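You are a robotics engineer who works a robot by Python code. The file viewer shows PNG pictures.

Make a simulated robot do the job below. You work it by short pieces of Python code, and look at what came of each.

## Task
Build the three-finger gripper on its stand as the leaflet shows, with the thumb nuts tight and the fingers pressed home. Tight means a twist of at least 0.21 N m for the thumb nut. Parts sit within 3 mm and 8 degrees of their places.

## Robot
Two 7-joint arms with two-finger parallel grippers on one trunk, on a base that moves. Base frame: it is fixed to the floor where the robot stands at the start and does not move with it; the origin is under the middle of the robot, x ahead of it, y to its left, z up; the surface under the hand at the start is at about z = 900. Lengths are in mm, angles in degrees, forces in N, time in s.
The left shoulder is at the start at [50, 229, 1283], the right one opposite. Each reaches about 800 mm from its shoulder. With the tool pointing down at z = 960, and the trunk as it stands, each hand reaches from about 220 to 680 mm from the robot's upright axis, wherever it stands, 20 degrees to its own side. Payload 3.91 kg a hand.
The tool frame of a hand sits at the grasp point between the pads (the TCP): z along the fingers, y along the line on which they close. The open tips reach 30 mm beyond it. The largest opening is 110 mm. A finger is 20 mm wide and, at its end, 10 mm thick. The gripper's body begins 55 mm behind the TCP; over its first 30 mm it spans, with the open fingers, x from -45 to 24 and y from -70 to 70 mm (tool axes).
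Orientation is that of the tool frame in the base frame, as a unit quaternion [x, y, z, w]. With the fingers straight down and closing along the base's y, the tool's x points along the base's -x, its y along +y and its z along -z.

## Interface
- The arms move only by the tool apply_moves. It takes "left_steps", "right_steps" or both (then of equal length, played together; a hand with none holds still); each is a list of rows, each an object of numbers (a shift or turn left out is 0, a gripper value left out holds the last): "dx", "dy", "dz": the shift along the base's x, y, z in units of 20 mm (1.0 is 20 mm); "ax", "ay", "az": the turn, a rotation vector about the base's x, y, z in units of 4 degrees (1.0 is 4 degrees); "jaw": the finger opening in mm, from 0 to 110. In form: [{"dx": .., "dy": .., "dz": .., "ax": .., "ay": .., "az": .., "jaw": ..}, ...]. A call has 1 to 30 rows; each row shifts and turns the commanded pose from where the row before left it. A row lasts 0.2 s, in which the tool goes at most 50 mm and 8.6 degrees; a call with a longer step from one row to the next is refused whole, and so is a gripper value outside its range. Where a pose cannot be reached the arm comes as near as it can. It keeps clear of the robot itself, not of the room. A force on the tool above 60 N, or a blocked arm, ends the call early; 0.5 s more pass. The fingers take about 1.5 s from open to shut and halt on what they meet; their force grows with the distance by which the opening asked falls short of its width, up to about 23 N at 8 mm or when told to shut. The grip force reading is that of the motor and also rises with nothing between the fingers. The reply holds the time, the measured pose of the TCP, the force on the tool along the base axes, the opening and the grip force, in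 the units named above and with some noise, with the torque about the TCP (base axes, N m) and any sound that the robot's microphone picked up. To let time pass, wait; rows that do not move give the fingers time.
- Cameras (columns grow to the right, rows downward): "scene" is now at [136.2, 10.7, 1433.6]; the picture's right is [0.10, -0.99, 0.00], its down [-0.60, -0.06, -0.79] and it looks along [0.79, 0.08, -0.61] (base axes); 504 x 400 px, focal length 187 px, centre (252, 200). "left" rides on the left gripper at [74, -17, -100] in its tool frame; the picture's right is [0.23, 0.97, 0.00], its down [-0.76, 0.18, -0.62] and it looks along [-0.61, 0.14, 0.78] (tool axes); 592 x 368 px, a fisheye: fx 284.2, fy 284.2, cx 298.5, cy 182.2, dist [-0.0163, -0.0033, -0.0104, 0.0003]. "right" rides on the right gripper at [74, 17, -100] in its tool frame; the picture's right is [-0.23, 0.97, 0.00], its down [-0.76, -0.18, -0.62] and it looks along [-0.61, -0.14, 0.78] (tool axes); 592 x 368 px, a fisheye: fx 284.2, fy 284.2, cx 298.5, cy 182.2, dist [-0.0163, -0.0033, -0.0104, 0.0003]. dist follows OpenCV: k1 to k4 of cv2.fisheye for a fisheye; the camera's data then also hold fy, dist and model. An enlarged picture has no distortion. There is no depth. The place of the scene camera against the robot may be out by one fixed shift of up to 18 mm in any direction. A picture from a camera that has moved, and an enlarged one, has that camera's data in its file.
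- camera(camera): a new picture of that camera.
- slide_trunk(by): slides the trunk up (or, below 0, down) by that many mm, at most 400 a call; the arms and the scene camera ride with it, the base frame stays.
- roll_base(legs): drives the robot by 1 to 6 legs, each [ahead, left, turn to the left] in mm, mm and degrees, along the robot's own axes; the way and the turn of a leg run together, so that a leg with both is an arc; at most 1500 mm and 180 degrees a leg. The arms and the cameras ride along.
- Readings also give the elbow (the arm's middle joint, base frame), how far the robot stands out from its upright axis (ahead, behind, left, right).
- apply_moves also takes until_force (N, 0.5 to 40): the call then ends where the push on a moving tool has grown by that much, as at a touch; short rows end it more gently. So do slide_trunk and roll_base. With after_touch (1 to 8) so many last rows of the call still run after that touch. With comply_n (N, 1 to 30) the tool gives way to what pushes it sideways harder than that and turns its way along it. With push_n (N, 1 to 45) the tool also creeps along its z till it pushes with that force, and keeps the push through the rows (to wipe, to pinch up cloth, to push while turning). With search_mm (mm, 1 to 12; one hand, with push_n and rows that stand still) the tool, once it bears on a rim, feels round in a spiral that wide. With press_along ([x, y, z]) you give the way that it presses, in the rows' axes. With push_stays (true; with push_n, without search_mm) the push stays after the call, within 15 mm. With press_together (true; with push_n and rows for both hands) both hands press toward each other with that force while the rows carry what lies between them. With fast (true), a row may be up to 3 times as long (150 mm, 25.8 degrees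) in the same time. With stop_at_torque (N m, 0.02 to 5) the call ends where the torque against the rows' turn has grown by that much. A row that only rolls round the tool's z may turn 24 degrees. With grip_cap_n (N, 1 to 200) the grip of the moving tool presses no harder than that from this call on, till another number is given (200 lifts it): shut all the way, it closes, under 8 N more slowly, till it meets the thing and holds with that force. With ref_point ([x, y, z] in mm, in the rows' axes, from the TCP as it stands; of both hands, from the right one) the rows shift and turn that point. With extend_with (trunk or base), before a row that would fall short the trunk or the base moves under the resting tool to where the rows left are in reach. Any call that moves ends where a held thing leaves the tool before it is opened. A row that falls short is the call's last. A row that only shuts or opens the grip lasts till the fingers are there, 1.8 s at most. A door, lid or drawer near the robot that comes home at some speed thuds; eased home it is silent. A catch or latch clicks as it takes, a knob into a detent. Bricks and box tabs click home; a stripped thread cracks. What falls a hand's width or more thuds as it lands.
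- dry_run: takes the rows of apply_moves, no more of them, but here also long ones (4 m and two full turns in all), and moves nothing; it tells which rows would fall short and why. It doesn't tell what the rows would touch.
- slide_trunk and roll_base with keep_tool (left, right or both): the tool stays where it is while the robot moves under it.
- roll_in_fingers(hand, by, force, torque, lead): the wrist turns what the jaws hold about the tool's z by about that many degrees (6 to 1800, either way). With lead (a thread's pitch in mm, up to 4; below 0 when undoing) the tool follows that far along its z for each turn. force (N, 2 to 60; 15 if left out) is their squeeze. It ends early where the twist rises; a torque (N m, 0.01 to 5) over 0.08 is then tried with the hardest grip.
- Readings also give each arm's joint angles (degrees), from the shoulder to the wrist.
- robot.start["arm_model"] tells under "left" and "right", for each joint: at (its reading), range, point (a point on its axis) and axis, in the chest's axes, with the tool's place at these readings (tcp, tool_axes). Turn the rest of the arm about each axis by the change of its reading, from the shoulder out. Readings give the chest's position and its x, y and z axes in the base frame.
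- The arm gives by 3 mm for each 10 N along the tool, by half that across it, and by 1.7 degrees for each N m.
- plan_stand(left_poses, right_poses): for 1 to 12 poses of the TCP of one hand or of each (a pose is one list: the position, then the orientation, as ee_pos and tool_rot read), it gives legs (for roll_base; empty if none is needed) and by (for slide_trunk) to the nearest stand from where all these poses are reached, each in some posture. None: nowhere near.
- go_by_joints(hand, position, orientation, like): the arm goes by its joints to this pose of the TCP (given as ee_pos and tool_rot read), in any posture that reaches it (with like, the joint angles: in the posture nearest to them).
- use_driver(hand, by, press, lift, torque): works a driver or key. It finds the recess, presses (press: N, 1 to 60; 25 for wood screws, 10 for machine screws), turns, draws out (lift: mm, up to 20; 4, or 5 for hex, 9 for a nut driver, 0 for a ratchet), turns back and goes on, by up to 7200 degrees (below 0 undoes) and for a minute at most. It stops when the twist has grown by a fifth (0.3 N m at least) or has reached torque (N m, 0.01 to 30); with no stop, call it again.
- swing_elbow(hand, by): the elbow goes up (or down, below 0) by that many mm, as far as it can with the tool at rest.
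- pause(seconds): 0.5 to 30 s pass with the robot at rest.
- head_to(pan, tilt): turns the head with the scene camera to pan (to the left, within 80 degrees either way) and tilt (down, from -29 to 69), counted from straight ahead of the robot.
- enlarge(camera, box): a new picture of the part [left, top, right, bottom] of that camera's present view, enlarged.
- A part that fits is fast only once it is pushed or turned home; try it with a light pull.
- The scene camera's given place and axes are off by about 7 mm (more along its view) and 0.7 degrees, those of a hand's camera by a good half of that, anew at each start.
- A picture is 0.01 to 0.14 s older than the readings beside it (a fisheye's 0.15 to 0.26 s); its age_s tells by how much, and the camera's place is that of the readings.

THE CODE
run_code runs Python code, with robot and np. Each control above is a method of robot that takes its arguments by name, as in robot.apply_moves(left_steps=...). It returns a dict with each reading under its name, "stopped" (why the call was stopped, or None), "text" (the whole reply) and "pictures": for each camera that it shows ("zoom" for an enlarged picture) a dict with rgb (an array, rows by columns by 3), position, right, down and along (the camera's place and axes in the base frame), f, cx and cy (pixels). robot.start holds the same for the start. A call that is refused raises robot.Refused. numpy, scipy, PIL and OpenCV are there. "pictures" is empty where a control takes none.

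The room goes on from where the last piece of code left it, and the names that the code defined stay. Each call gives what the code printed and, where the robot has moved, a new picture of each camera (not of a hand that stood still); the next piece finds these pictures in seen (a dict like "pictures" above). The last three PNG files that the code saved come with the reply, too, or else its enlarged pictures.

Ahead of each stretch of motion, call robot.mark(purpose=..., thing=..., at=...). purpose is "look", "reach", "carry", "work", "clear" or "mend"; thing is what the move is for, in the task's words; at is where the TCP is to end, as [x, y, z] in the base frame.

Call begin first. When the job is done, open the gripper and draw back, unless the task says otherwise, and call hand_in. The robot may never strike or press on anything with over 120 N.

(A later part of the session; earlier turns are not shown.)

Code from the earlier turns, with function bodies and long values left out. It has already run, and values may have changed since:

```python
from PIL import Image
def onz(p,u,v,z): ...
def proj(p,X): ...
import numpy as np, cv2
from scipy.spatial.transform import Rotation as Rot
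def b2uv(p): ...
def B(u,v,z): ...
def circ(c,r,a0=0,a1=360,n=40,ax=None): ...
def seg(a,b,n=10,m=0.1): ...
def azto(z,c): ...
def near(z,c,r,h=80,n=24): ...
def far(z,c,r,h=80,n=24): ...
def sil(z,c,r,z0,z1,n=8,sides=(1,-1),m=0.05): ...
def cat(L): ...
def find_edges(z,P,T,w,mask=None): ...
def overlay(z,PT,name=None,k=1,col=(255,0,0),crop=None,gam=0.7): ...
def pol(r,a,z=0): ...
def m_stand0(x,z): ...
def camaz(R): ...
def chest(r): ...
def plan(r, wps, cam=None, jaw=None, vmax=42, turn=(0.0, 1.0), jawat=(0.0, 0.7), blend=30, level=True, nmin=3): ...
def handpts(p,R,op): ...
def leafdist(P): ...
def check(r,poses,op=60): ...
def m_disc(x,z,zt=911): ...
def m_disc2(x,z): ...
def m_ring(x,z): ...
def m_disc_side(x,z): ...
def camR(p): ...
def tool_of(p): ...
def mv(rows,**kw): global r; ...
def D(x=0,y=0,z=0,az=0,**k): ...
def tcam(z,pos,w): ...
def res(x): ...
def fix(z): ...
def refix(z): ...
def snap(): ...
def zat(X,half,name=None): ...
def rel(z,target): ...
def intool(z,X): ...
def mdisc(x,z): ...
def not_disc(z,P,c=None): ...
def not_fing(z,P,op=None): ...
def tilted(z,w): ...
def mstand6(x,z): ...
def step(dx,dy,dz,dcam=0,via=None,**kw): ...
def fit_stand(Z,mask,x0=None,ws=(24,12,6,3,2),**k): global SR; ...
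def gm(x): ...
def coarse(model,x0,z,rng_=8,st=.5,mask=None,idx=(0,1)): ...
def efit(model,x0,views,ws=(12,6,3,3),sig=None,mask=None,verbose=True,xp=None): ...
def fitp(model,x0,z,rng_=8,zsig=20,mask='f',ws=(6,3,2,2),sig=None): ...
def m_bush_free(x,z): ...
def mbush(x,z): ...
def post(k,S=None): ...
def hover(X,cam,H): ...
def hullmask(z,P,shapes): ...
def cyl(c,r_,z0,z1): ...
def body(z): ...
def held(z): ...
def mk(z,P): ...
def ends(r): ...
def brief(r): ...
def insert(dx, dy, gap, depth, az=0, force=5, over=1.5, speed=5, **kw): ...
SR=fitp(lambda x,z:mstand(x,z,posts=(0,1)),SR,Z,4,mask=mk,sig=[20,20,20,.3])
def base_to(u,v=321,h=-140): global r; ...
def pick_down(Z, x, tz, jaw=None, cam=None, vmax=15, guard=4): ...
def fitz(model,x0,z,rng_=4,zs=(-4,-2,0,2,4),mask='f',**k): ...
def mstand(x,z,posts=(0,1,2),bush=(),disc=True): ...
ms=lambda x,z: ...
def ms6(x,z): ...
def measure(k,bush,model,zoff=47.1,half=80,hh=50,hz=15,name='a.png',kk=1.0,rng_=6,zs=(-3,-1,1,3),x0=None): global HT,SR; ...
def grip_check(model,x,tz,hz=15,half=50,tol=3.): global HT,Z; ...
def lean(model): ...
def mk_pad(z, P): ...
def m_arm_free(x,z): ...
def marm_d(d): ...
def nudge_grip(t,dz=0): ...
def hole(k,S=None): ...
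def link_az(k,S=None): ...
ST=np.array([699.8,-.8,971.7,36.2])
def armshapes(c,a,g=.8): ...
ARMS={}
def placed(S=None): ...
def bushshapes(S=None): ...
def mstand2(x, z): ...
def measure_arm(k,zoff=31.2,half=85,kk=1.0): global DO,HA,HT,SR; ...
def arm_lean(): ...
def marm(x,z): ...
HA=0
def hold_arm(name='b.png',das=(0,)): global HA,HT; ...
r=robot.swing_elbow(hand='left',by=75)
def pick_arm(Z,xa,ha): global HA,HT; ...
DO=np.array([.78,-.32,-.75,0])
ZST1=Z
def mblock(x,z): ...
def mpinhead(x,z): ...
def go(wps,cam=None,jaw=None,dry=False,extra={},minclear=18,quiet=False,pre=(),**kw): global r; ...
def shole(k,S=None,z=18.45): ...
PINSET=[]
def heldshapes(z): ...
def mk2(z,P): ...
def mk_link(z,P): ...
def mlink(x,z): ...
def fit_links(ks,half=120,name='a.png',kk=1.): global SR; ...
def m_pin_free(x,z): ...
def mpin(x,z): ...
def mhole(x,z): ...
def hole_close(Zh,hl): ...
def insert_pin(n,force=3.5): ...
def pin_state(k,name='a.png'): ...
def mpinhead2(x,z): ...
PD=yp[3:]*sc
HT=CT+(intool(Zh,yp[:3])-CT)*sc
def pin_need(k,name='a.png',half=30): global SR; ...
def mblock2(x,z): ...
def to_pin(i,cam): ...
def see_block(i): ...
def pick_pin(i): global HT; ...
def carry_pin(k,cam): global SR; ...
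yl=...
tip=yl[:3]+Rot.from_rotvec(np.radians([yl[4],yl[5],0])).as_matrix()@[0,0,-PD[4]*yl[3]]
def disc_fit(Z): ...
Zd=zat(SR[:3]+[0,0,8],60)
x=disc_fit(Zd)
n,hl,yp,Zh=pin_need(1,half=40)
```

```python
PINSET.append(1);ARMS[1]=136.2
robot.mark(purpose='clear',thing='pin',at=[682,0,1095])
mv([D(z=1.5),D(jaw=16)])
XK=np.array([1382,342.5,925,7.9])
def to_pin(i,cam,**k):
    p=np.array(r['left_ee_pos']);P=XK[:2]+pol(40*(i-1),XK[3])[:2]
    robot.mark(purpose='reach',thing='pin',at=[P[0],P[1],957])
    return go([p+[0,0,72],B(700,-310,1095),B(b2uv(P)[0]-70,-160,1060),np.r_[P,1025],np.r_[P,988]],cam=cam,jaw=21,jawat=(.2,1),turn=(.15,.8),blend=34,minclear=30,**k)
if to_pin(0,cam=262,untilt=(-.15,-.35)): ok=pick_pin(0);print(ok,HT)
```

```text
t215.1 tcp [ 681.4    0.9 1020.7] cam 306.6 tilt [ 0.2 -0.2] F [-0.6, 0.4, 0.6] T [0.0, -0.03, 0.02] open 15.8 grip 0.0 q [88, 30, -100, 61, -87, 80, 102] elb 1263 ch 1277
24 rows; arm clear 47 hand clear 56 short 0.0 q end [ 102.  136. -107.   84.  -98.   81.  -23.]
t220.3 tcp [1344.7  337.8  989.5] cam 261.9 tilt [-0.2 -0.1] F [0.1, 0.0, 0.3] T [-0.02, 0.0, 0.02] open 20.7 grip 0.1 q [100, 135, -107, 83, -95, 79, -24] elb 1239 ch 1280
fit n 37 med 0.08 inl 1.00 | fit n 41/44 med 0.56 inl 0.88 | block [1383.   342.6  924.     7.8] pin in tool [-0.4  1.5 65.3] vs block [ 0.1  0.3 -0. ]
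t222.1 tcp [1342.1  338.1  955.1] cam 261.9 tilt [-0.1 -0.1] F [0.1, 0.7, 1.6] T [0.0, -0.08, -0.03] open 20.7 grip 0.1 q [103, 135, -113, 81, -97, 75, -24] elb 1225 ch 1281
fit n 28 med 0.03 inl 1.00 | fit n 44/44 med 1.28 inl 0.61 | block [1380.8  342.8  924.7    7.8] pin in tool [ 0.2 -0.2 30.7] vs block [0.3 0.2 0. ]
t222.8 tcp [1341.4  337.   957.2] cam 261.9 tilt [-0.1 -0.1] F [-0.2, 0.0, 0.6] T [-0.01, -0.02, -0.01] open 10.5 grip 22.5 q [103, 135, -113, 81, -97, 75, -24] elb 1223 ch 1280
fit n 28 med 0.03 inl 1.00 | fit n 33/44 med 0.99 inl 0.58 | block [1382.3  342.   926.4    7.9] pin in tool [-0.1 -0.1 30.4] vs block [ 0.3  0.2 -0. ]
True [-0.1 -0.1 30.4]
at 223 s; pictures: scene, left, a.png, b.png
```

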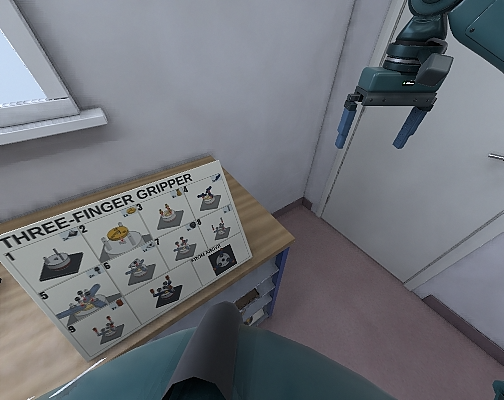

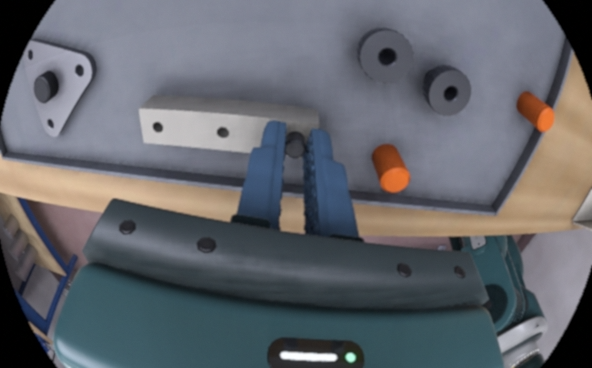

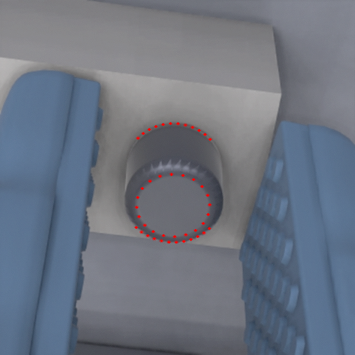

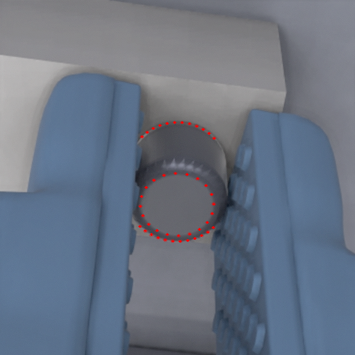

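```python
HT=HT-[0,0,.2];ARMS[0]=17.9
n,hl,yp,Zh=carry_pin(0,ARMS[0]-11.2+180+3)
Zd=zat(SR[:3]+[0,0,8],60);x=disc_fit(Zd);DO[:2]=x[:2];DO[3]=x[2];print('link hole - disc hole',(hl-hole(0,SR))[:2])
```

```text
24 rows; arm clear 45 hand clear 49 short 0.0 q end [ 87.  37. -94.  70. -90.  84. -12.]
t228.5 tcp [ 707.5   15.3 1045.6] cam 189.7 tilt [-0.1 -0.1] F [-0.8, 0.6, 0.9] T [0.01, 0.01, 0.03] open 10.9 grip 22.8 q [87, 37, -94, 70, -90, 84, -12] elb 1269 ch 1283
fit n 93 med 0.76 inl 0.75 | [700.1  -1.2 968.7  36.5]
fit n 30/92 med 0.54 inl 1.00 | 0 off post [0.8 0.  8.4] az 19.5 short hole - disc hole [0.94, -0.83]
fit n 29/92 med 0.33 inl 1.00 | 1 off post [0.4 0.2 8.4] az 137.9 short hole - disc hole [0.23, 0.88]
fit n 55/92 med 0.33 inl 0.84 | 2 off post [0.4 1.1 8.3] az 253.9 short hole - disc hole [0.98, 0.8]
fit n 94 med 0.76 inl 0.78 | fit n 30/92 med 0.54 inl 1.00 | fit n 56/64 med 0.36 inl 0.86 | link [ 0.8 -0.   8.4] 19.9 in tool [-0.1 -0.1 30.2] need [0.67, -1.12, -12.07]
fit n 50/100 med 1.27 inl 0.64 | disc [0.45, 0.41, -0.19]
link hole - disc hole [ 0.6 -1.3]
at 229 s; pictures: scene, left, b.png, a.png
```

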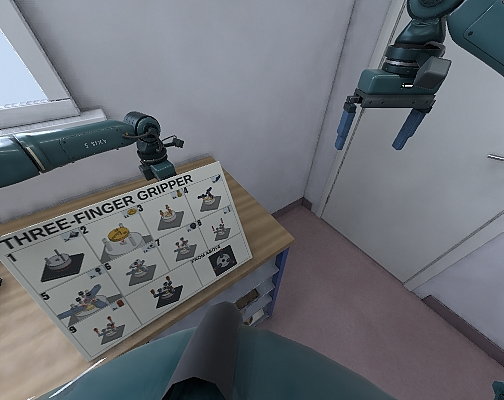

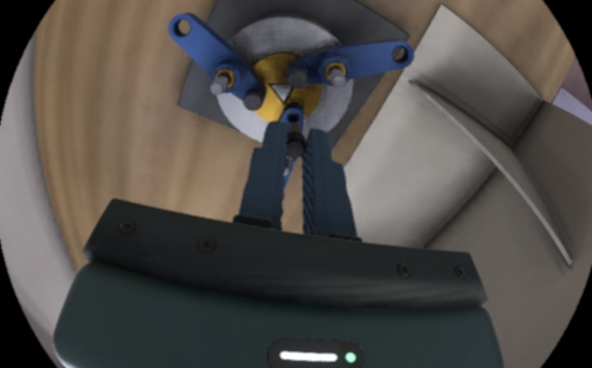

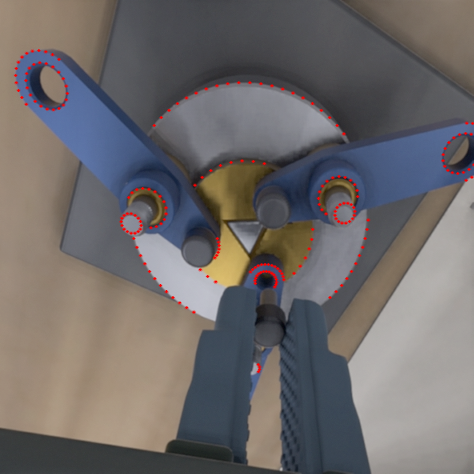

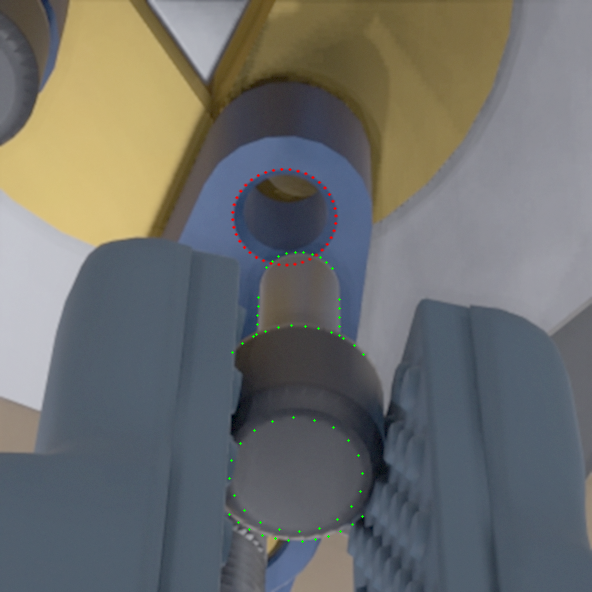

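```python
def masm(x,z):
    # x: stand(4), disc(dx,dy,turn), three links (dx,dy,az)
    c=np.array(x[:3]);d=c+[x[4],x[5],7.5];V=[d+pol(11.28,x[3]+x[6]+120*k) for k in range(3)]
    L=[circ(c,47.03,n=80),circ(d,24.95,n=50)]+[seg(V[k],V[k-1],8,.1) for k in range(3)]
    for k in range(3):
        p=c+pol(36,x[3]+120*k);o=x[7+3*k:10+3*k]
        L+=[circ(p+[0,0,47.1],2.87,n=16),mlink(np.r_[p+[o[0],o[1],8.4],o[2]],z)]
    return cat(L)
def mk3(z,P):
    h=P[:,2]-SR[2]
    ps=[cyl(post(k,SR),4.6,31,44.5) for k in range(3)];pt=[cyl(post(k,SR),4.6,44,47.5) for k in range(3)];pn=[cyl(shole(k,SR),6.8,0,10.5) for k in PINSET]
    bs=[cyl(post(k,SR),9.6,20,30.5) for k in range(3)]
    m=not_fing(z,P)&hullmask(z,P,[body(z)]+heldshapes(z))
    return m&((h>40)|hullmask(z,P,ps+pt+pn))&((h>25)|hullmask(z,P,bs))&((h>14)|hullmask(z,P,bushshapes(SR)+placed(SR)))
def fit_asm(half=115,name='b.png',kk=.9,rng_=3):
    global SR,DO
    Z=zat(SR[:3]+[0,0,20],half)
    x0=np.r_[SR[:3],36.25,.3,0,0,np.ravel([[0,0,ARMS[k]] for k in range(3)])]
    x=fitz(masm,x0,Z,rng_,zs=(-3,-1.5,0,1.5,3),mask=mk3,sig=np.r_[20,20,20,.2,.5,.5,2,[.5,.5,3]*3]);SR=x[:4].copy();DO[[0,1,3]]=x[4:7]
    print(SR,'disc',np.round(x[4:7],2).tolist(),'links',np.round(x[7:].reshape(3,3),1).tolist())
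    P=masm(x,Z)[0];overlay(Z,P[mk3(Z,P)],name,k=kk);return Z,x
def pin_need(k,name='a.png',half=32):
    Z,x=fit_asm();o=x[7+3*k:10+3*k];hl=post(k,SR)+[o[0],o[1],18.45]+pol(-21.8,o[2])
    Zh=zat(held(Z)+[0,0,-14],half)
    yp=efit(mpin,held(Zh),[Zh],ws=(8,4,3,2),sig=[5,5,.02],mask=mk_pad)
    n=hl-yp+[0,0,PD[4]];print('in tool',intool(Zh,yp),'need',np.round(n,2).tolist(),'link hole - disc hole',np.round((hl-hole(k,SR))[:2],2).tolist())
    im=overlay(Zh,cat([circ(hl,4.12,n=40)]),None,k=1,gam=.55)
    for u,v in proj(Zh,mpin(yp,Zh)[0]): cv2.circle(im,(int(u),int(v)),1,(0,255,0),-1)
    Image.fromarray(im).save(name);return n,hl,yp,Zh
SR[2]=970.5
n,hl,yp,Zh=pin_need(0)
```

```text
fit n 229 med 0.38 inl 0.87 | [700.3  -1.3 968.2  36.3] disc [0.5, 0.67, 0.51] links [[0.7, 0.2, 19.0], [0.3, 0.3, 137.9], [0.5, 1.1, 254.0]]
fit n 56/64 med 0.43 inl 0.91 | in tool [-0.1 -0.1 30.2] need [0.86, -0.99, -12.61] link hole - disc hole [0.58, -1.31]
at 229 s; pictures: b.png, a.png
```

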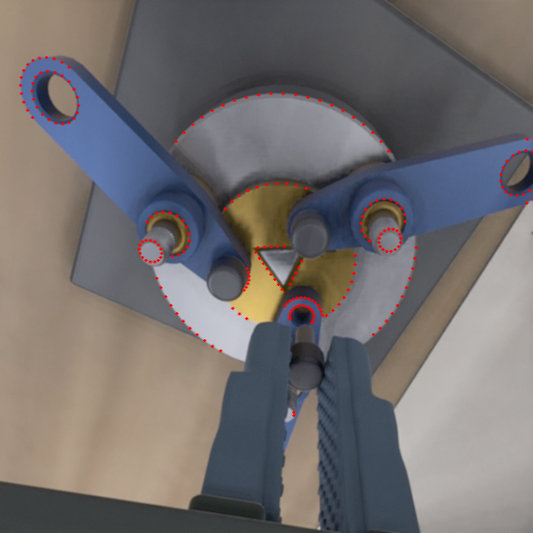

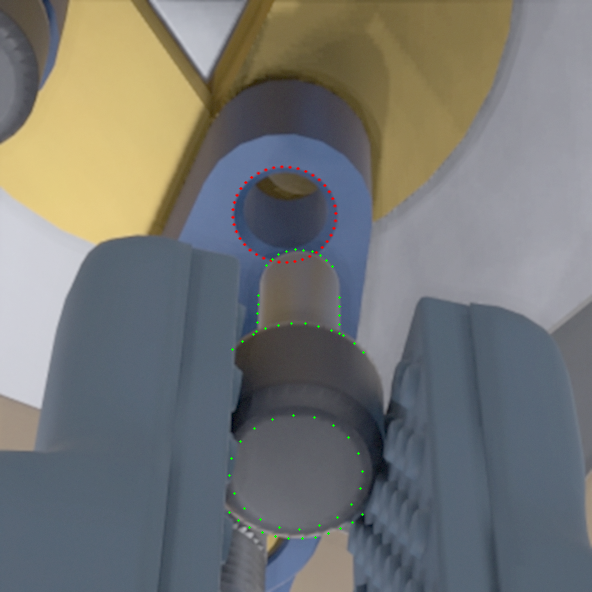

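```python
mv([D(.6,-.5,-3),D(.2,-.2,-4),D(z=-2.6),D()])
n,hl,yp,Zh=pin_need(0)
```

```text
t229.7 tcp [ 709.    13.5 1035.9] cam 189.9 tilt [-0.1 -0.1] F [0.5, -0.3, -0.2] T [0.0, 0.0, 0.01] open 10.9 grip 22.7 q [87, 36, -96, 70, -90, 82, -12] elb 1267 ch 1285
fit n 216 med 0.28 inl 0.97 | [699.9  -1.1 971.7  36.2] disc [-0.22, 0.21, 0.42] links [[-0.2, -0.8, 17.9], [-0.7, 0.1, 138.0], [-0.5, 0.4, 254.3]]
fit n 57/64 med 0.51 inl 0.95 | in tool [-0.1 -0.1 30.2] need [-0.6, -0.18, 0.79] link hole - disc hole [0.22, -1.41]
at 230 s; pictures: scene, left, b.png, a.png
```

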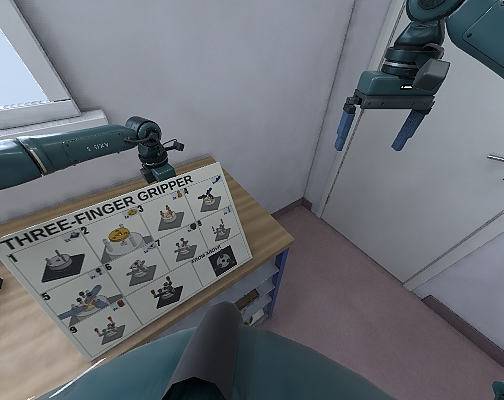

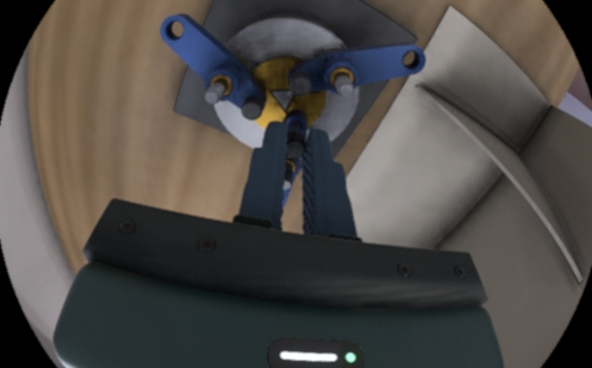

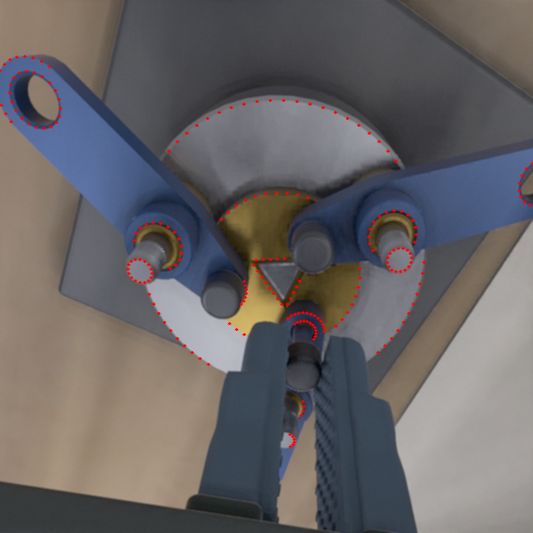

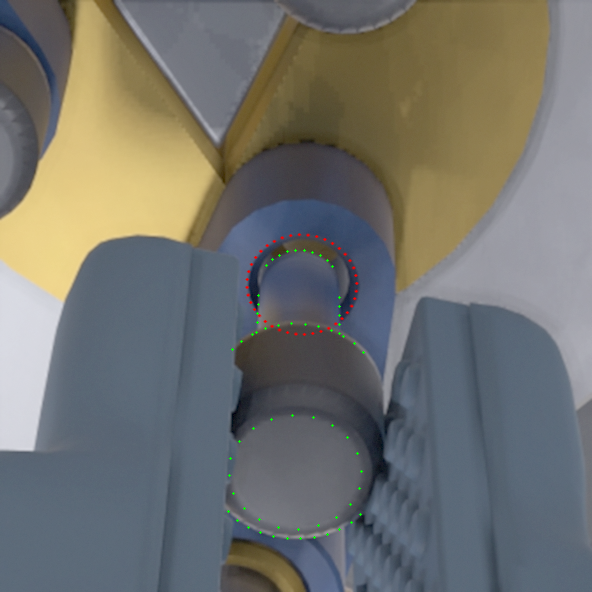

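```python
mv([D(-.5,.1,-1.5),D(-.2,.3,-1.5),D(-.1,.6,-1.5),D(0,.5,-1.5)]+[D(z=-1.5)]*8,until_force=8,comply_n=2)
n,hl,yp,Zh=pin_need(0,half=40)
```

```text
t232.2 tcp [ 708.4   14.4 1020.9] cam 189.9 tilt [-0.2 -0.2] F [-0.5, -0.4, 4.7] T [0.04, -0.04, 0.0] open 10.8 grip 22.6 q [86, 36, -97, 70, -90, 80, -12] elb 1265 ch 1285
fit n 160 med 0.39 inl 0.93 | [701.1   0.5 972.3  36.2] disc [-0.16, 0.21, -0.09] links [[-0.2, -0.3, 15.2], [-0.6, 0.1, 136.2], [-0.1, 0.4, 253.7]]
fit n 39/64 med 1.04 inl 0.59 | in tool [-0.   0.  30.2] need [0.09, -0.36, 16.38] link hole - disc hole [-0.24, 0.1]
at 232 s; pictures: scene, left, b.png, a.png
```

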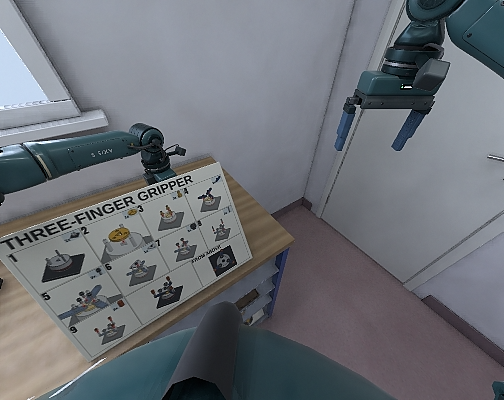

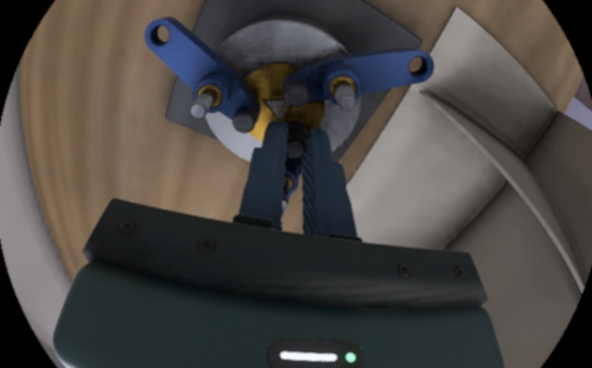

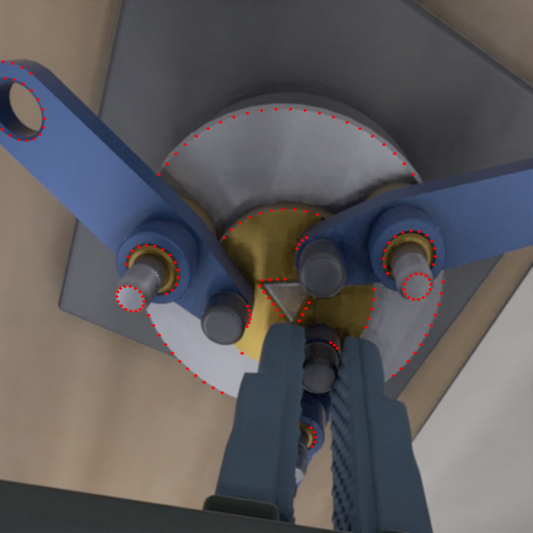

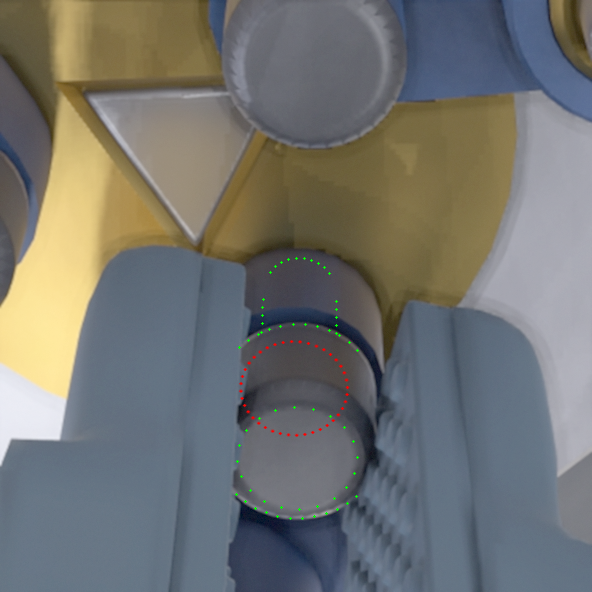

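```python
PINSET.append(0);ARMS[0]=15.6
robot.mark(purpose='clear',thing='pin',at=[708,14,1095])
mv([D(z=1),D(jaw=15),D(z=8),D(z=20),D(z=28),D(z=18)])
HT=np.array([0,0,-300.]);heldshapes=lambda z:[]
Z,x=fit_asm(half=105,name='b.png',kk=1.1)
def mhead(x,z): return circ(x[:3],4.46,n=20)
CV=np.array([1524.8,336.2])
robot.mark(purpose='reach',thing='cover',at=[CV[0],CV[1],945])
base_to(520,v=314,h=-135)
go([B(700,-310,1095),B(1060,-175,1060),np.r_[CV,1025],np.r_[CV,988]],cam=250,jaw=34,turn=(0,.8),blend=34,minclear=30)
Z=zat(np.r_[CV,912],80,'a.png')
```

```text
t234.1 tcp [ 707.7   15.5 1095.2] cam 189.9 tilt [-0.2 -0.2] F [0.6, 0.4, -0.4] T [-0.01, -0.03, 0.03] open 15.0 grip 0.0 q [92, 37, -94, 71, -88, 88, -11] elb 1295 ch 1285
fit n 262 med 0.22 inl 0.95 | [700.5  -1.3 974.4  36.3] disc [-0.24, 0.2, 0.49] links [[-0.1, -0.2, 16.0], [-0.7, 0.0, 138.1], [-0.4, 0.4, 254.4]]
t235.8 tcp [ 697.9   49.2 1094. ] cam 179.2 tilt [-0.2 -0.1] F [-0.3, -0.8, 0.3] T [0.03, 0.02, 0.0] open 15.0 grip 0.0 q [92, 37, -94, 72, -88, 88, -11] elb 1293 ch 1285
  base [515.9 313.7] -135.5
25 rows; arm clear 71 hand clear 24 short 0.0 q end [ 105.  131. -105.   44.  -94.   80.  -61.]
too close
at 236 s; pictures: scene, right, left, b.png, a.png
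```

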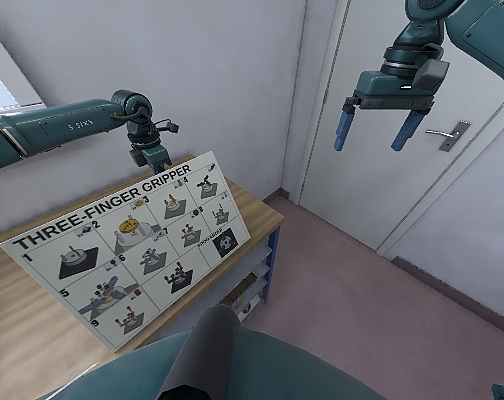

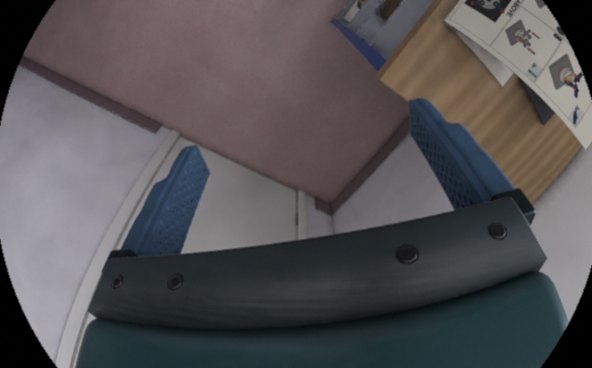

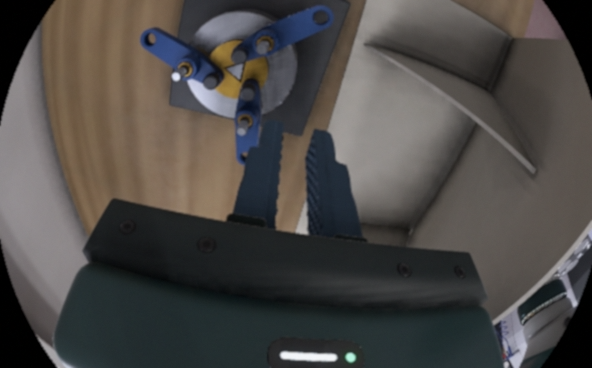

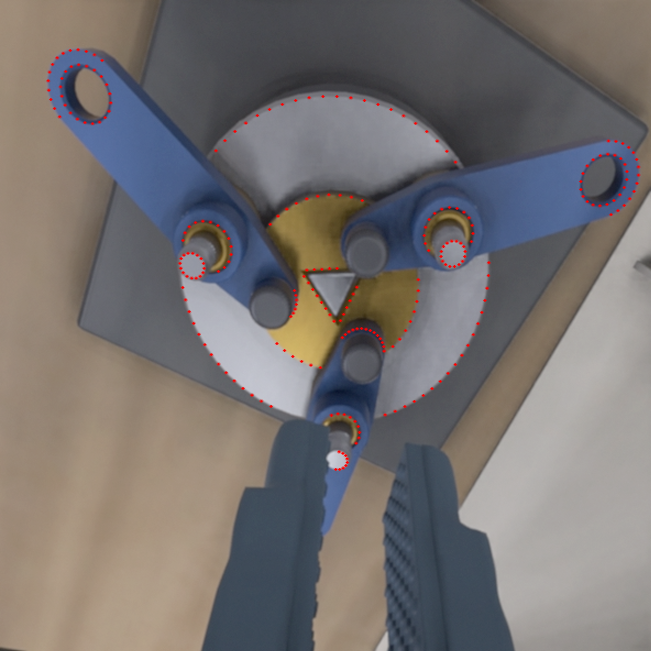

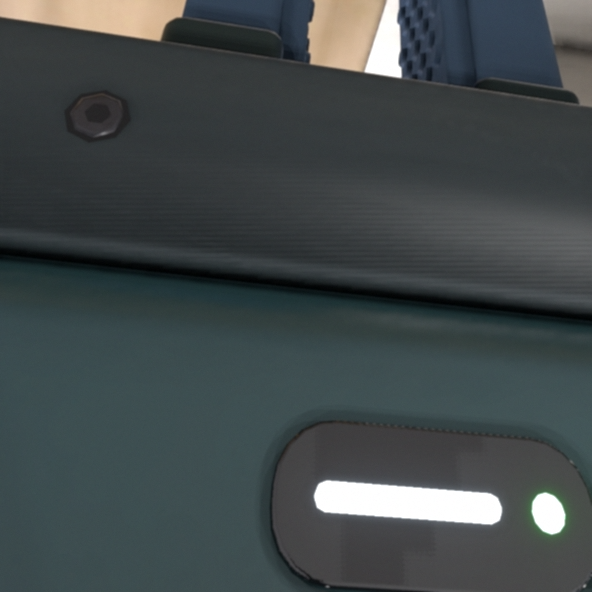

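```python
if go([B(380,-315,1095),B(700,-310,1095),B(1060,-175,1060),np.r_[CV,1025],np.r_[CV,988]],cam=250,jaw=34,turn=(0.08,.8),blend=34,minclear=18):
    Z=zat(np.r_[CV,912],80,'a.png')
```

```text
26 rows; arm clear 71 hand clear 28 short 0.0 q end [ 105.  131. -105.   44.  -94.   80.  -61.]
t242.1 tcp [1524.3  338.5  987.7] cam 250.2 tilt [ 0.1 -0.4] F [0.2, 0.0, 0.7] T [0.0, -0.01, 0.0] open 33.4 grip 0.1 q [103, 132, -106, 44, -91, 79, -61] elb 1232 ch 1284
at 242 s; pictures: scene, left, a.png
```

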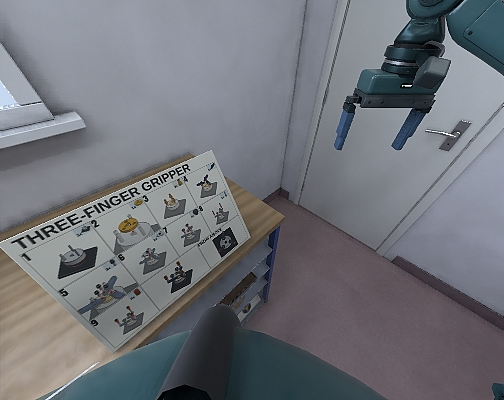

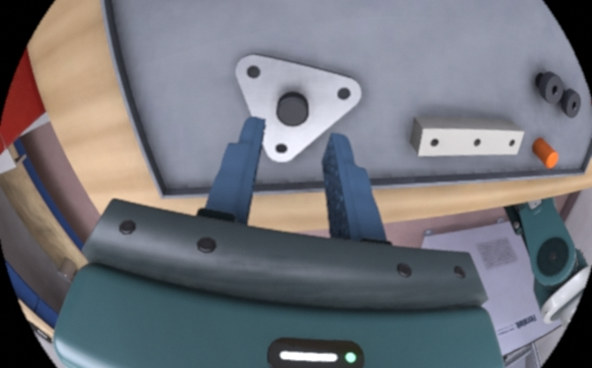

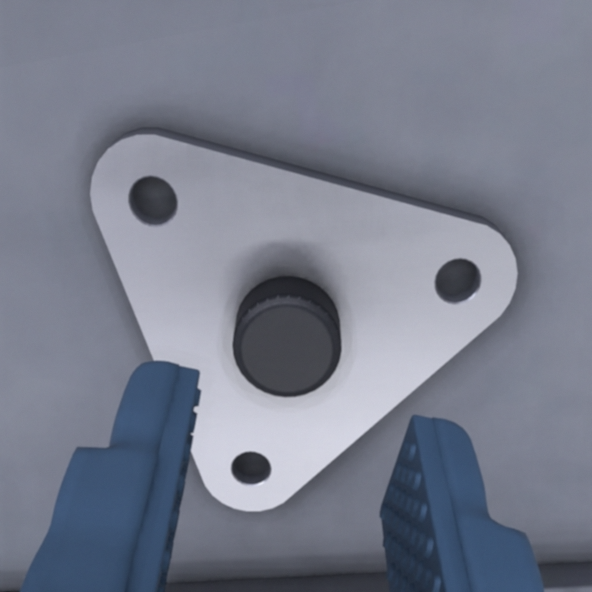

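```python
def m_cov_free(x,z):
    cx,cy,zt,a,rh,re,th,rk,hk=x;c=np.array([cx,cy,zt]);L=[]
    for k in range(3):
        p=c+pol(36,a+120*k);q=c+pol(36,a+120*k+120);nrm=pol(re,a+120*k+60)
        L+=[circ(p,rh,n=20),circ(p,re,a+120*k-55,a+120*k+55,10),seg(p+nrm,q+nrm,8)]
    az=azto(z,c);k=int(np.round(((az-a-60)%360)/120))%3;p=c+pol(36,a+120*k)-[0,0,th];q=c+pol(36,a+120*k+120)-[0,0,th];nrm=pol(re,a+120*k+60)
    L+=[seg(p+nrm,q+nrm,8),near(z,c,rk,60,12),far(z,c+[0,0,hk-.8],rk,60,12)]
    return cat(L)
hs=[onz(Z,*p,909.5) for p in[(153,200),(458,280),(251,467)]];c=np.mean(hs,0);print(c,[(np.linalg.norm(p-c).round(1),np.degrees(np.arctan2(*(p-c)[1::-1])).round(1)) for p in hs])
a=np.degrees(np.arctan2(*(hs[2]-c)[1::-1]))
xc=efit(m_cov_free,np.r_[c,a,4.7,12,4,10.2,13],[Z],ws=(12,8,4,3,2),sig=[5,5,5,3,1,2,2,1,3],mask=not_fing);print(np.round(xc,2).tolist())
overlay(Z,m_cov_free(xc,Z),'a.png',k=1)
```

```text
[1527.1  336.4  909.5] [(np.float64(36.1), np.float64(-40.2)), (np.float64(36.2), np.float64(-160.5)), (np.float64(36.0), np.float64(79.6))]
fit n 142/146 med 0.14 inl 0.98 | [1527.23, 336.28, 910.38, 79.65, 4.54, 11.96, -0.13, 10.75, 11.6]
at 242 s; pictures: a.png
```

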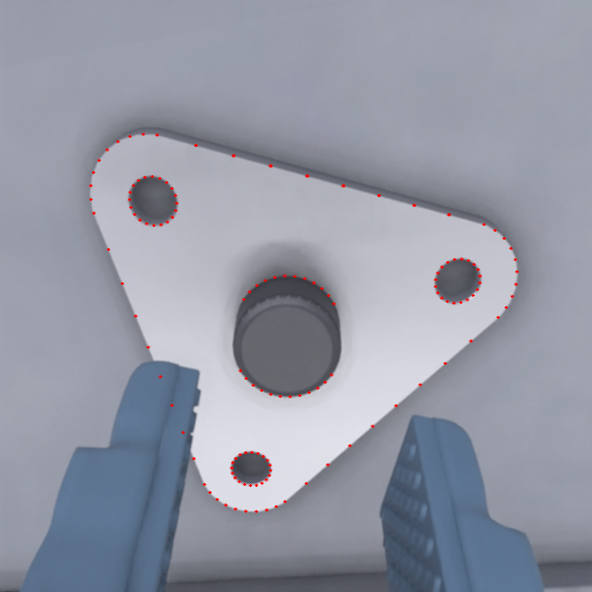

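```python
def mcov(x,z):
    c=np.array(x[:3]);a=x[3];L=[]
    for k in range(3):
        p=c+pol(36,a+120*k);q=c+pol(36,a+120*k+120);nrm=pol(11.96,a+120*k+60)
        L+=[circ(p,4.54,n=20),circ(p,11.96,a+120*k-55,a+120*k+55,10),seg(p+nrm,q+nrm,8)]
    return cat(L)
def mk_cov(z,P):
    c=z['tcp']+z['R']@HT
    return not_fing(z,P)&hullmask(z,P,[body(z),cyl(c,11.5,0,14)])
xc=xc[:4];HT=intool(Z,xc[:3])
pick_down(Z,xc,32.8,cam=xc[3]+180-11.2,jaw=32)
Z=zat(xc[:3],110);HT=intool(Z,xc[:3]);x=fitz(mcov,xc,Z,4,zs=(-2,2),mask=mk_cov);t=intool(Z,x[:3]);print(t)
def hold_cov(name='b.png',das=(0,)):
    global HT,HA
    Z=snap();a=camaz(Z['R'])+11.2+HA;Z=zat(held(Z),110);best=None
    for d in das:
        x=fitz(mcov,np.r_[held(Z),a+d],Z,1,zs=(-1,1),mask=mk_cov);sc=efit.q[0]*efit.q[2]-10*efit.q[1]
        if best is None or sc>best[0]:best=(sc,x,efit.q)
    x=best[1];efit.q=best[2];HT=intool(Z,x[:3]);HA=(x[3]-camaz(Z['R'])-11.2)%360;print('held',HT,round(HA,2))
    y=efit(lean(mcov),np.r_[x,0,0],[Z],ws=(3,2,2),sig=[5,5,3,3,3,3],mask=mk_cov);print('lean',np.round(y[4:],2).tolist(),intool(Z,y[:3]))
    P=mcov(x,Z)[0];overlay(Z,P[mk_cov(Z,P)],name,k=.9);return Z,x,y
if efit.q[2]>.7 and np.hypot(*t[:2])<4 and 30.5<t[2]<36 and not r['stopped']:
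    nudge_grip(t,0);HT=np.array([0 if np.hypot(*t[:2])>.9 else t[0],0,t[2]]);HA=180
    Z,x,y=hold_cov(das=(-6,-3,0,3,6))
```

```text
t244.5 tcp [1526.1  336.4  942.8] cam 248.1 tilt [-0.1 -0.2] F [-0.1, -0.4, 1.9] T [0.03, 0.02, 0.02] open 31.9 grip 0.1 q [112, 129, -114, 36, -92, 75, -66] elb 1211 ch 1284
fit n 104 med 0.19 inl 0.96 | [-0.3  0.  32.7]
t245.0 tcp [1526.1  336.3  942.9] cam 248.1 tilt [-0.1 -0.2] F [-0.6, 0.4, -0.4] T [0.03, 0.02, -0.04] open 21.0 grip 22.9 q [112, 129, -114, 36, -92, 75, -66] elb 1211 ch 1284
fit n 75 med 0.43 inl 0.73 | fit n 100 med 0.23 inl 0.97 | fit n 100 med 0.21 inl 0.96 | fit n 100 med 0.21 inl 0.96 | fit n 86 med 0.59 inl 0.77 | held [-0.4 -0.2 30.4] 180.42
fit n 100/114 med 0.15 inl 0.96 | lean [-0.2, 0.06] [-0.4 -0.2 30.3]
at 245 s; pictures: scene, left, b.png
```

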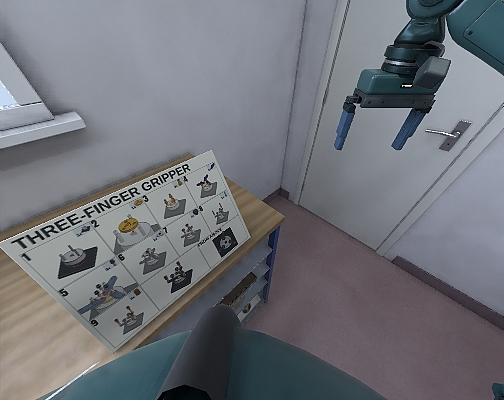

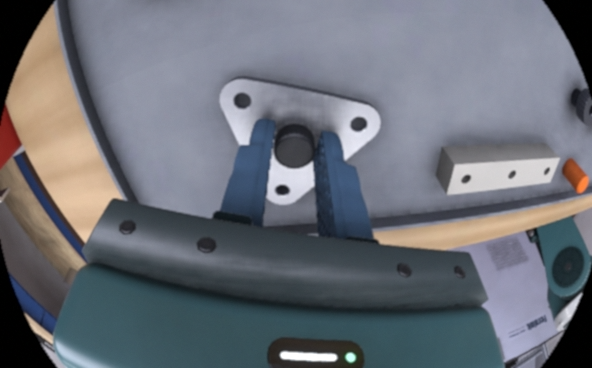

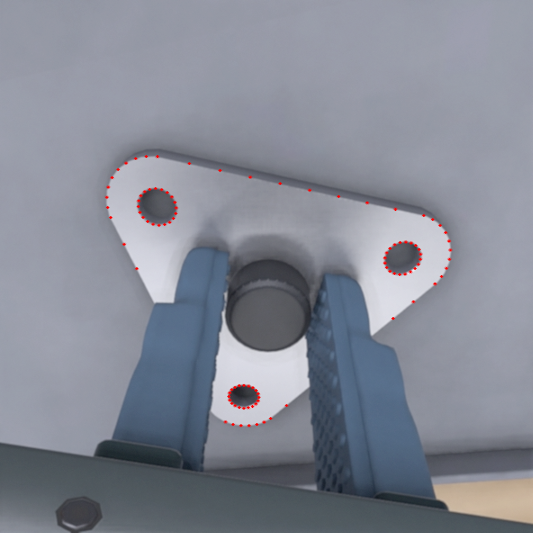

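```python
def settle():
    global r
    r=robot.pause(seconds=.5);return r
cam=(36.25-HA-11.2)%360
tgt=hover(ST[:3]+[0,0,47.1+11+5],cam,HT)
robot.mark(purpose='carry',thing='cover',at=list(tgt-[0,0,27]))
p=np.array(r['left_ee_pos'])
if go([p+[0,0,85],B(1020,-200,1090),B(700,-315,1098),B(380,-315,1100),tgt+[0,0,25],tgt],cam=cam,turn=(.15,.8),blend=28,minclear=25):
    settle()
    Z=zat(ST[:3]+[0,0,35],135,'a.png')
```

```text
27 rows; arm clear 44 hand clear 56 short 0.0 q end [ 86.  31. -88.  54. -93.  88.   2.]
t250.8 tcp [ 700.6   -0.1 1063.2] cam 204.8 tilt [ 0.1 -0.2] F [-0.6, -0.4, -0.8] T [-0.02, 0.0, -0.02] open 20.7 grip 23.3 q [88, 32, -92, 54, -90, 86, 3] elb 1273 ch 1284
at 251 s; pictures: scene, left, a.png
```

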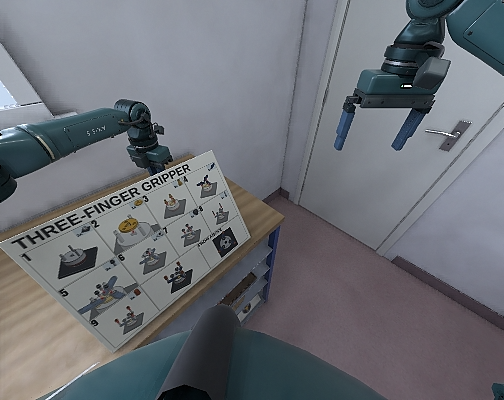

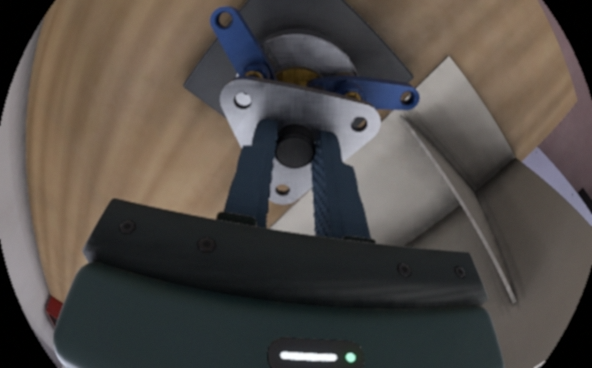

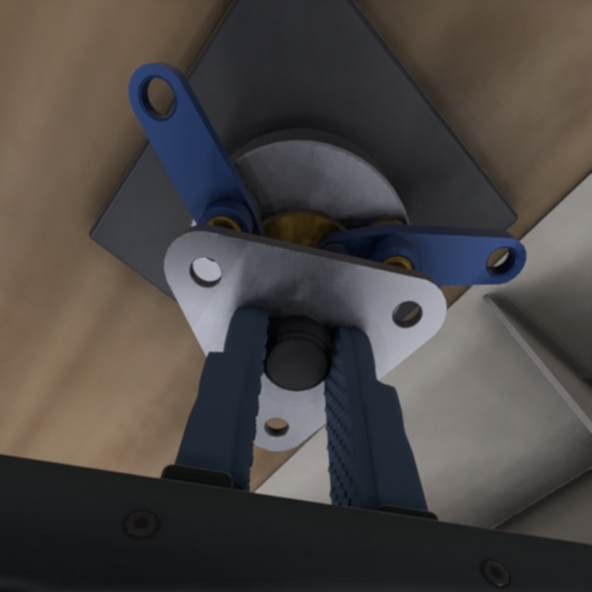

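```python
ZC1=Z
def mplate(c,ph,pp):
    # pp: half side, turn against the posts, depth below the body's top
    C=[np.array(c[:3])+pol(pp[0]*2**.5,ph+pp[1]+45+90*k,-pp[2]) for k in range(4)]
    return cat([seg(C[k],C[k-1],22,.04) for k in range(4)])
def mk_plate(z,P):
    low=P[:,2]<SR[2]-30
    return mk3(z,P)&(~low|hullmask(z,P,[cyl(SR[:3],49.5,-62,0)]))
sv=(SR.copy(),r,HT.copy(),list(PINSET))
heldshapes=lambda z:[]
r=dict(r);r['left_opening']=27.9;PINSET=[];SR=ST.copy()
x0=np.r_[ST,.7,-.3,0,np.ravel([[0,0,a] for a in(18,137.5,255)])]
xs=fitz(masm,x0,ZST1,6,zs=(-3,0,3),mask=mk3,sig=np.r_[20,20,20,.2,.5,.5,2,[.5,.5,3]*3]);SR=xs[:4].copy();print(xs[:4])
pp=efit(lambda x,z:mplate(SR,SR[3],x),[78,6.6-36.25,60],[ZST1],ws=(12,6,3,2),sig=[5,3,5],mask=mk_plate);print(pp)
P=np.vstack([masm(xs,ZST1)[0],mplate(SR,SR[3],pp)[0]]);overlay(ZST1,P[mk_plate(ZST1,P)],'a.png',k=1.3)
SR,r,HT,PINSET=sv
```

```text
fit n 265 med 0.41 inl 0.72 | [697.4  -1.1 969.9  36.2]
fit n 56/88 med 0.17 inl 0.86 | [ 80.2 -30.   59.1]
at 251 s; pictures: a.png
```

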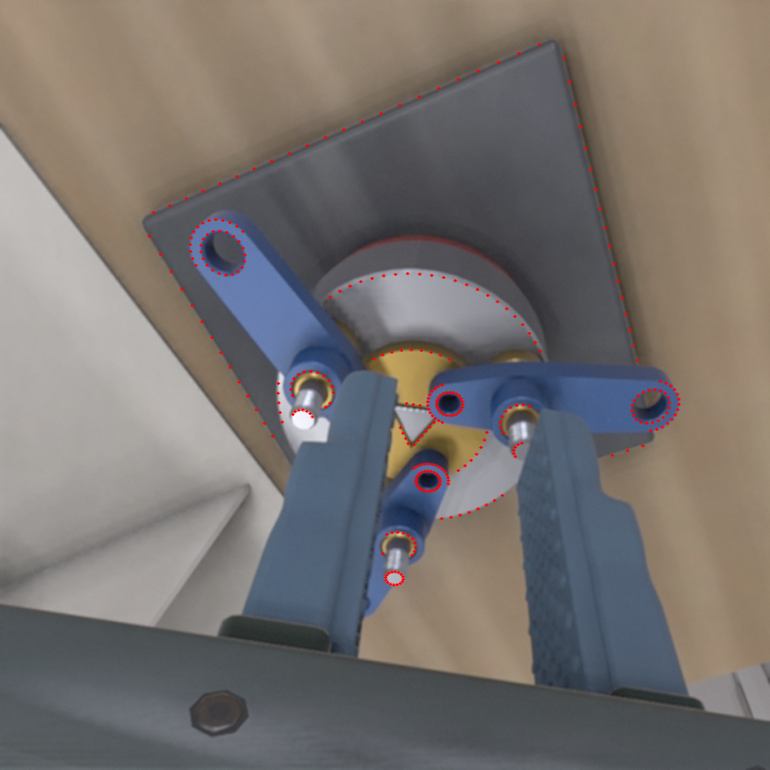

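```python
PP=np.array([80.2,-30,59.3])
def covshape(c,a,g=.8): return np.vstack([cyl(c+pol(36,a+120*k),12+g,-5.3,.3) for k in range(3)])
def heldshapes(z): return [covshape(held(z),camaz(z['R'])+11.2+HA),cyl(held(z),11.5,0,14)]
def masm2(x,z): return cat([masm(x,z),mplate(x[:3],x[3],PP)])
ARMS.update({0:16.0,1:138.1,2:254.4});LO={0:(-.1,-.2),1:(-.7,0),2:(-.4,.4)}
def fit_asm2(half=135,name='a.png',kk=1.,rng_=4,zs=(-3,-1,1,3)):
    global SR
    Z=zat(SR[:3]+[0,0,25],half)
    x0=np.r_[SR[:3],36.25,-.24,.2,.4,np.ravel([[*LO[k],ARMS[k]] for k in range(3)])]
    x=fitz(masm2,x0,Z,rng_,zs=zs,mask=mk_plate,sig=np.r_[20,20,20,.3,.2,.2,1,[.2,.2,1]*3]);SR=x[:4].copy()
    print(SR,'links',np.round(x[7:].reshape(3,3),1).tolist())
    P=masm2(x,Z)[0];overlay(Z,P[mk_plate(Z,P)],name,k=kk);return Z,x
SR=np.array([700.3,-.8,971.5,36.25])
Z,x=fit_asm2(kk=1.2)
Zc,xc,yc=hold_cov()
print('need',np.round(SR[:3]+[0,0,47.1+5]-xc[:3],2).tolist(),'turn',(SR[3]-xc[3]+60)%120-60)
```

```text
fit n 151 med 0.49 inl 0.85 | [700.6  -0.4 971.2  36.2] links [[-0.1, -0.2, 16.0], [-0.7, 0.2, 138.6], [-0.4, 0.3, 254.2]]
fit n 100 med 0.34 inl 0.96 | held [-0.4 -0.1 30.4] 180.54
fit n 100/114 med 0.18 inl 0.98 | lean [-0.69, 0.1] [-0.2 -0.1 30.2]
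need [-0.97, -0.69, -8.5] turn -0.3677092602707148
at 251 s; pictures: a.png, b.png
```

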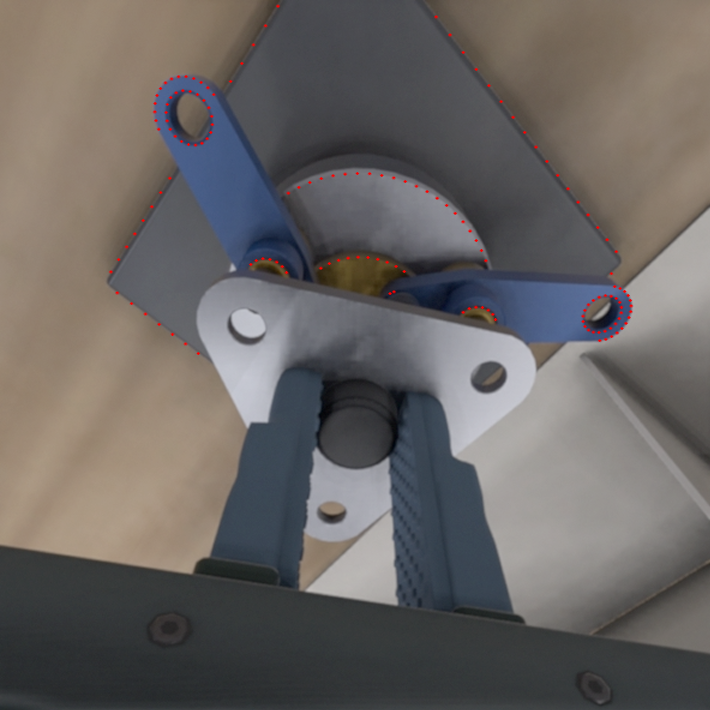

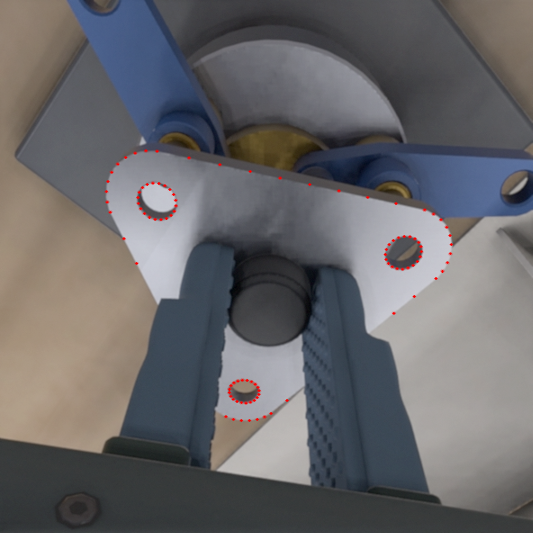

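```python
mv([D(-.7,-.5,-2,az=-.3),D(-.3,-.2,-2.5),D(z=-2)]+[D(z=-1.5)]*5+[D(z=-2.5)]*3+[D(z=-1.5)]*3,until_force=7,comply_n=2.5)
settle()
Z,x=fit_asm2(kk=.8);Zc,xc,yc=hold_cov()
print('cover underside over body',np.round(xc[:3]-SR[:3]-[0,0,5],2).tolist(),'turn',(SR[3]-xc[3]+60)%120-60,r['left_contact_force'])
```

```text
t254.3 tcp [ 698.7   -0.4 1039.2] cam 204.4 tilt [ 0.1 -0.3] F [-0.4, -0.9, 2.7] T [0.13, -0.05, 0.01] open 20.7 grip 23.2 q [86, 31, -92, 53, -90, 84, 2] elb 1262 ch 1284
fit n 140 med 0.35 inl 0.89 | [701.5  -0.  971.6  36.2] links [[-0.1, -0.2, 16.0], [-0.8, 0.1, 138.3], [-0.5, 0.2, 254.5]]
fit n 95 med 0.42 inl 0.88 | held [-0.3 -0.1 30.3] 180.48
fit n 94/114 med 0.31 inl 0.88 | lean [-0.23, 0.23] [-0.3 -0.1 30.2]
cover underside over body [0.12, -0.27, 32.16] turn 0.13443528931088622 [0.7, -0.1, 3.7]
at 255 s; pictures: scene, left, a.png, b.png
```

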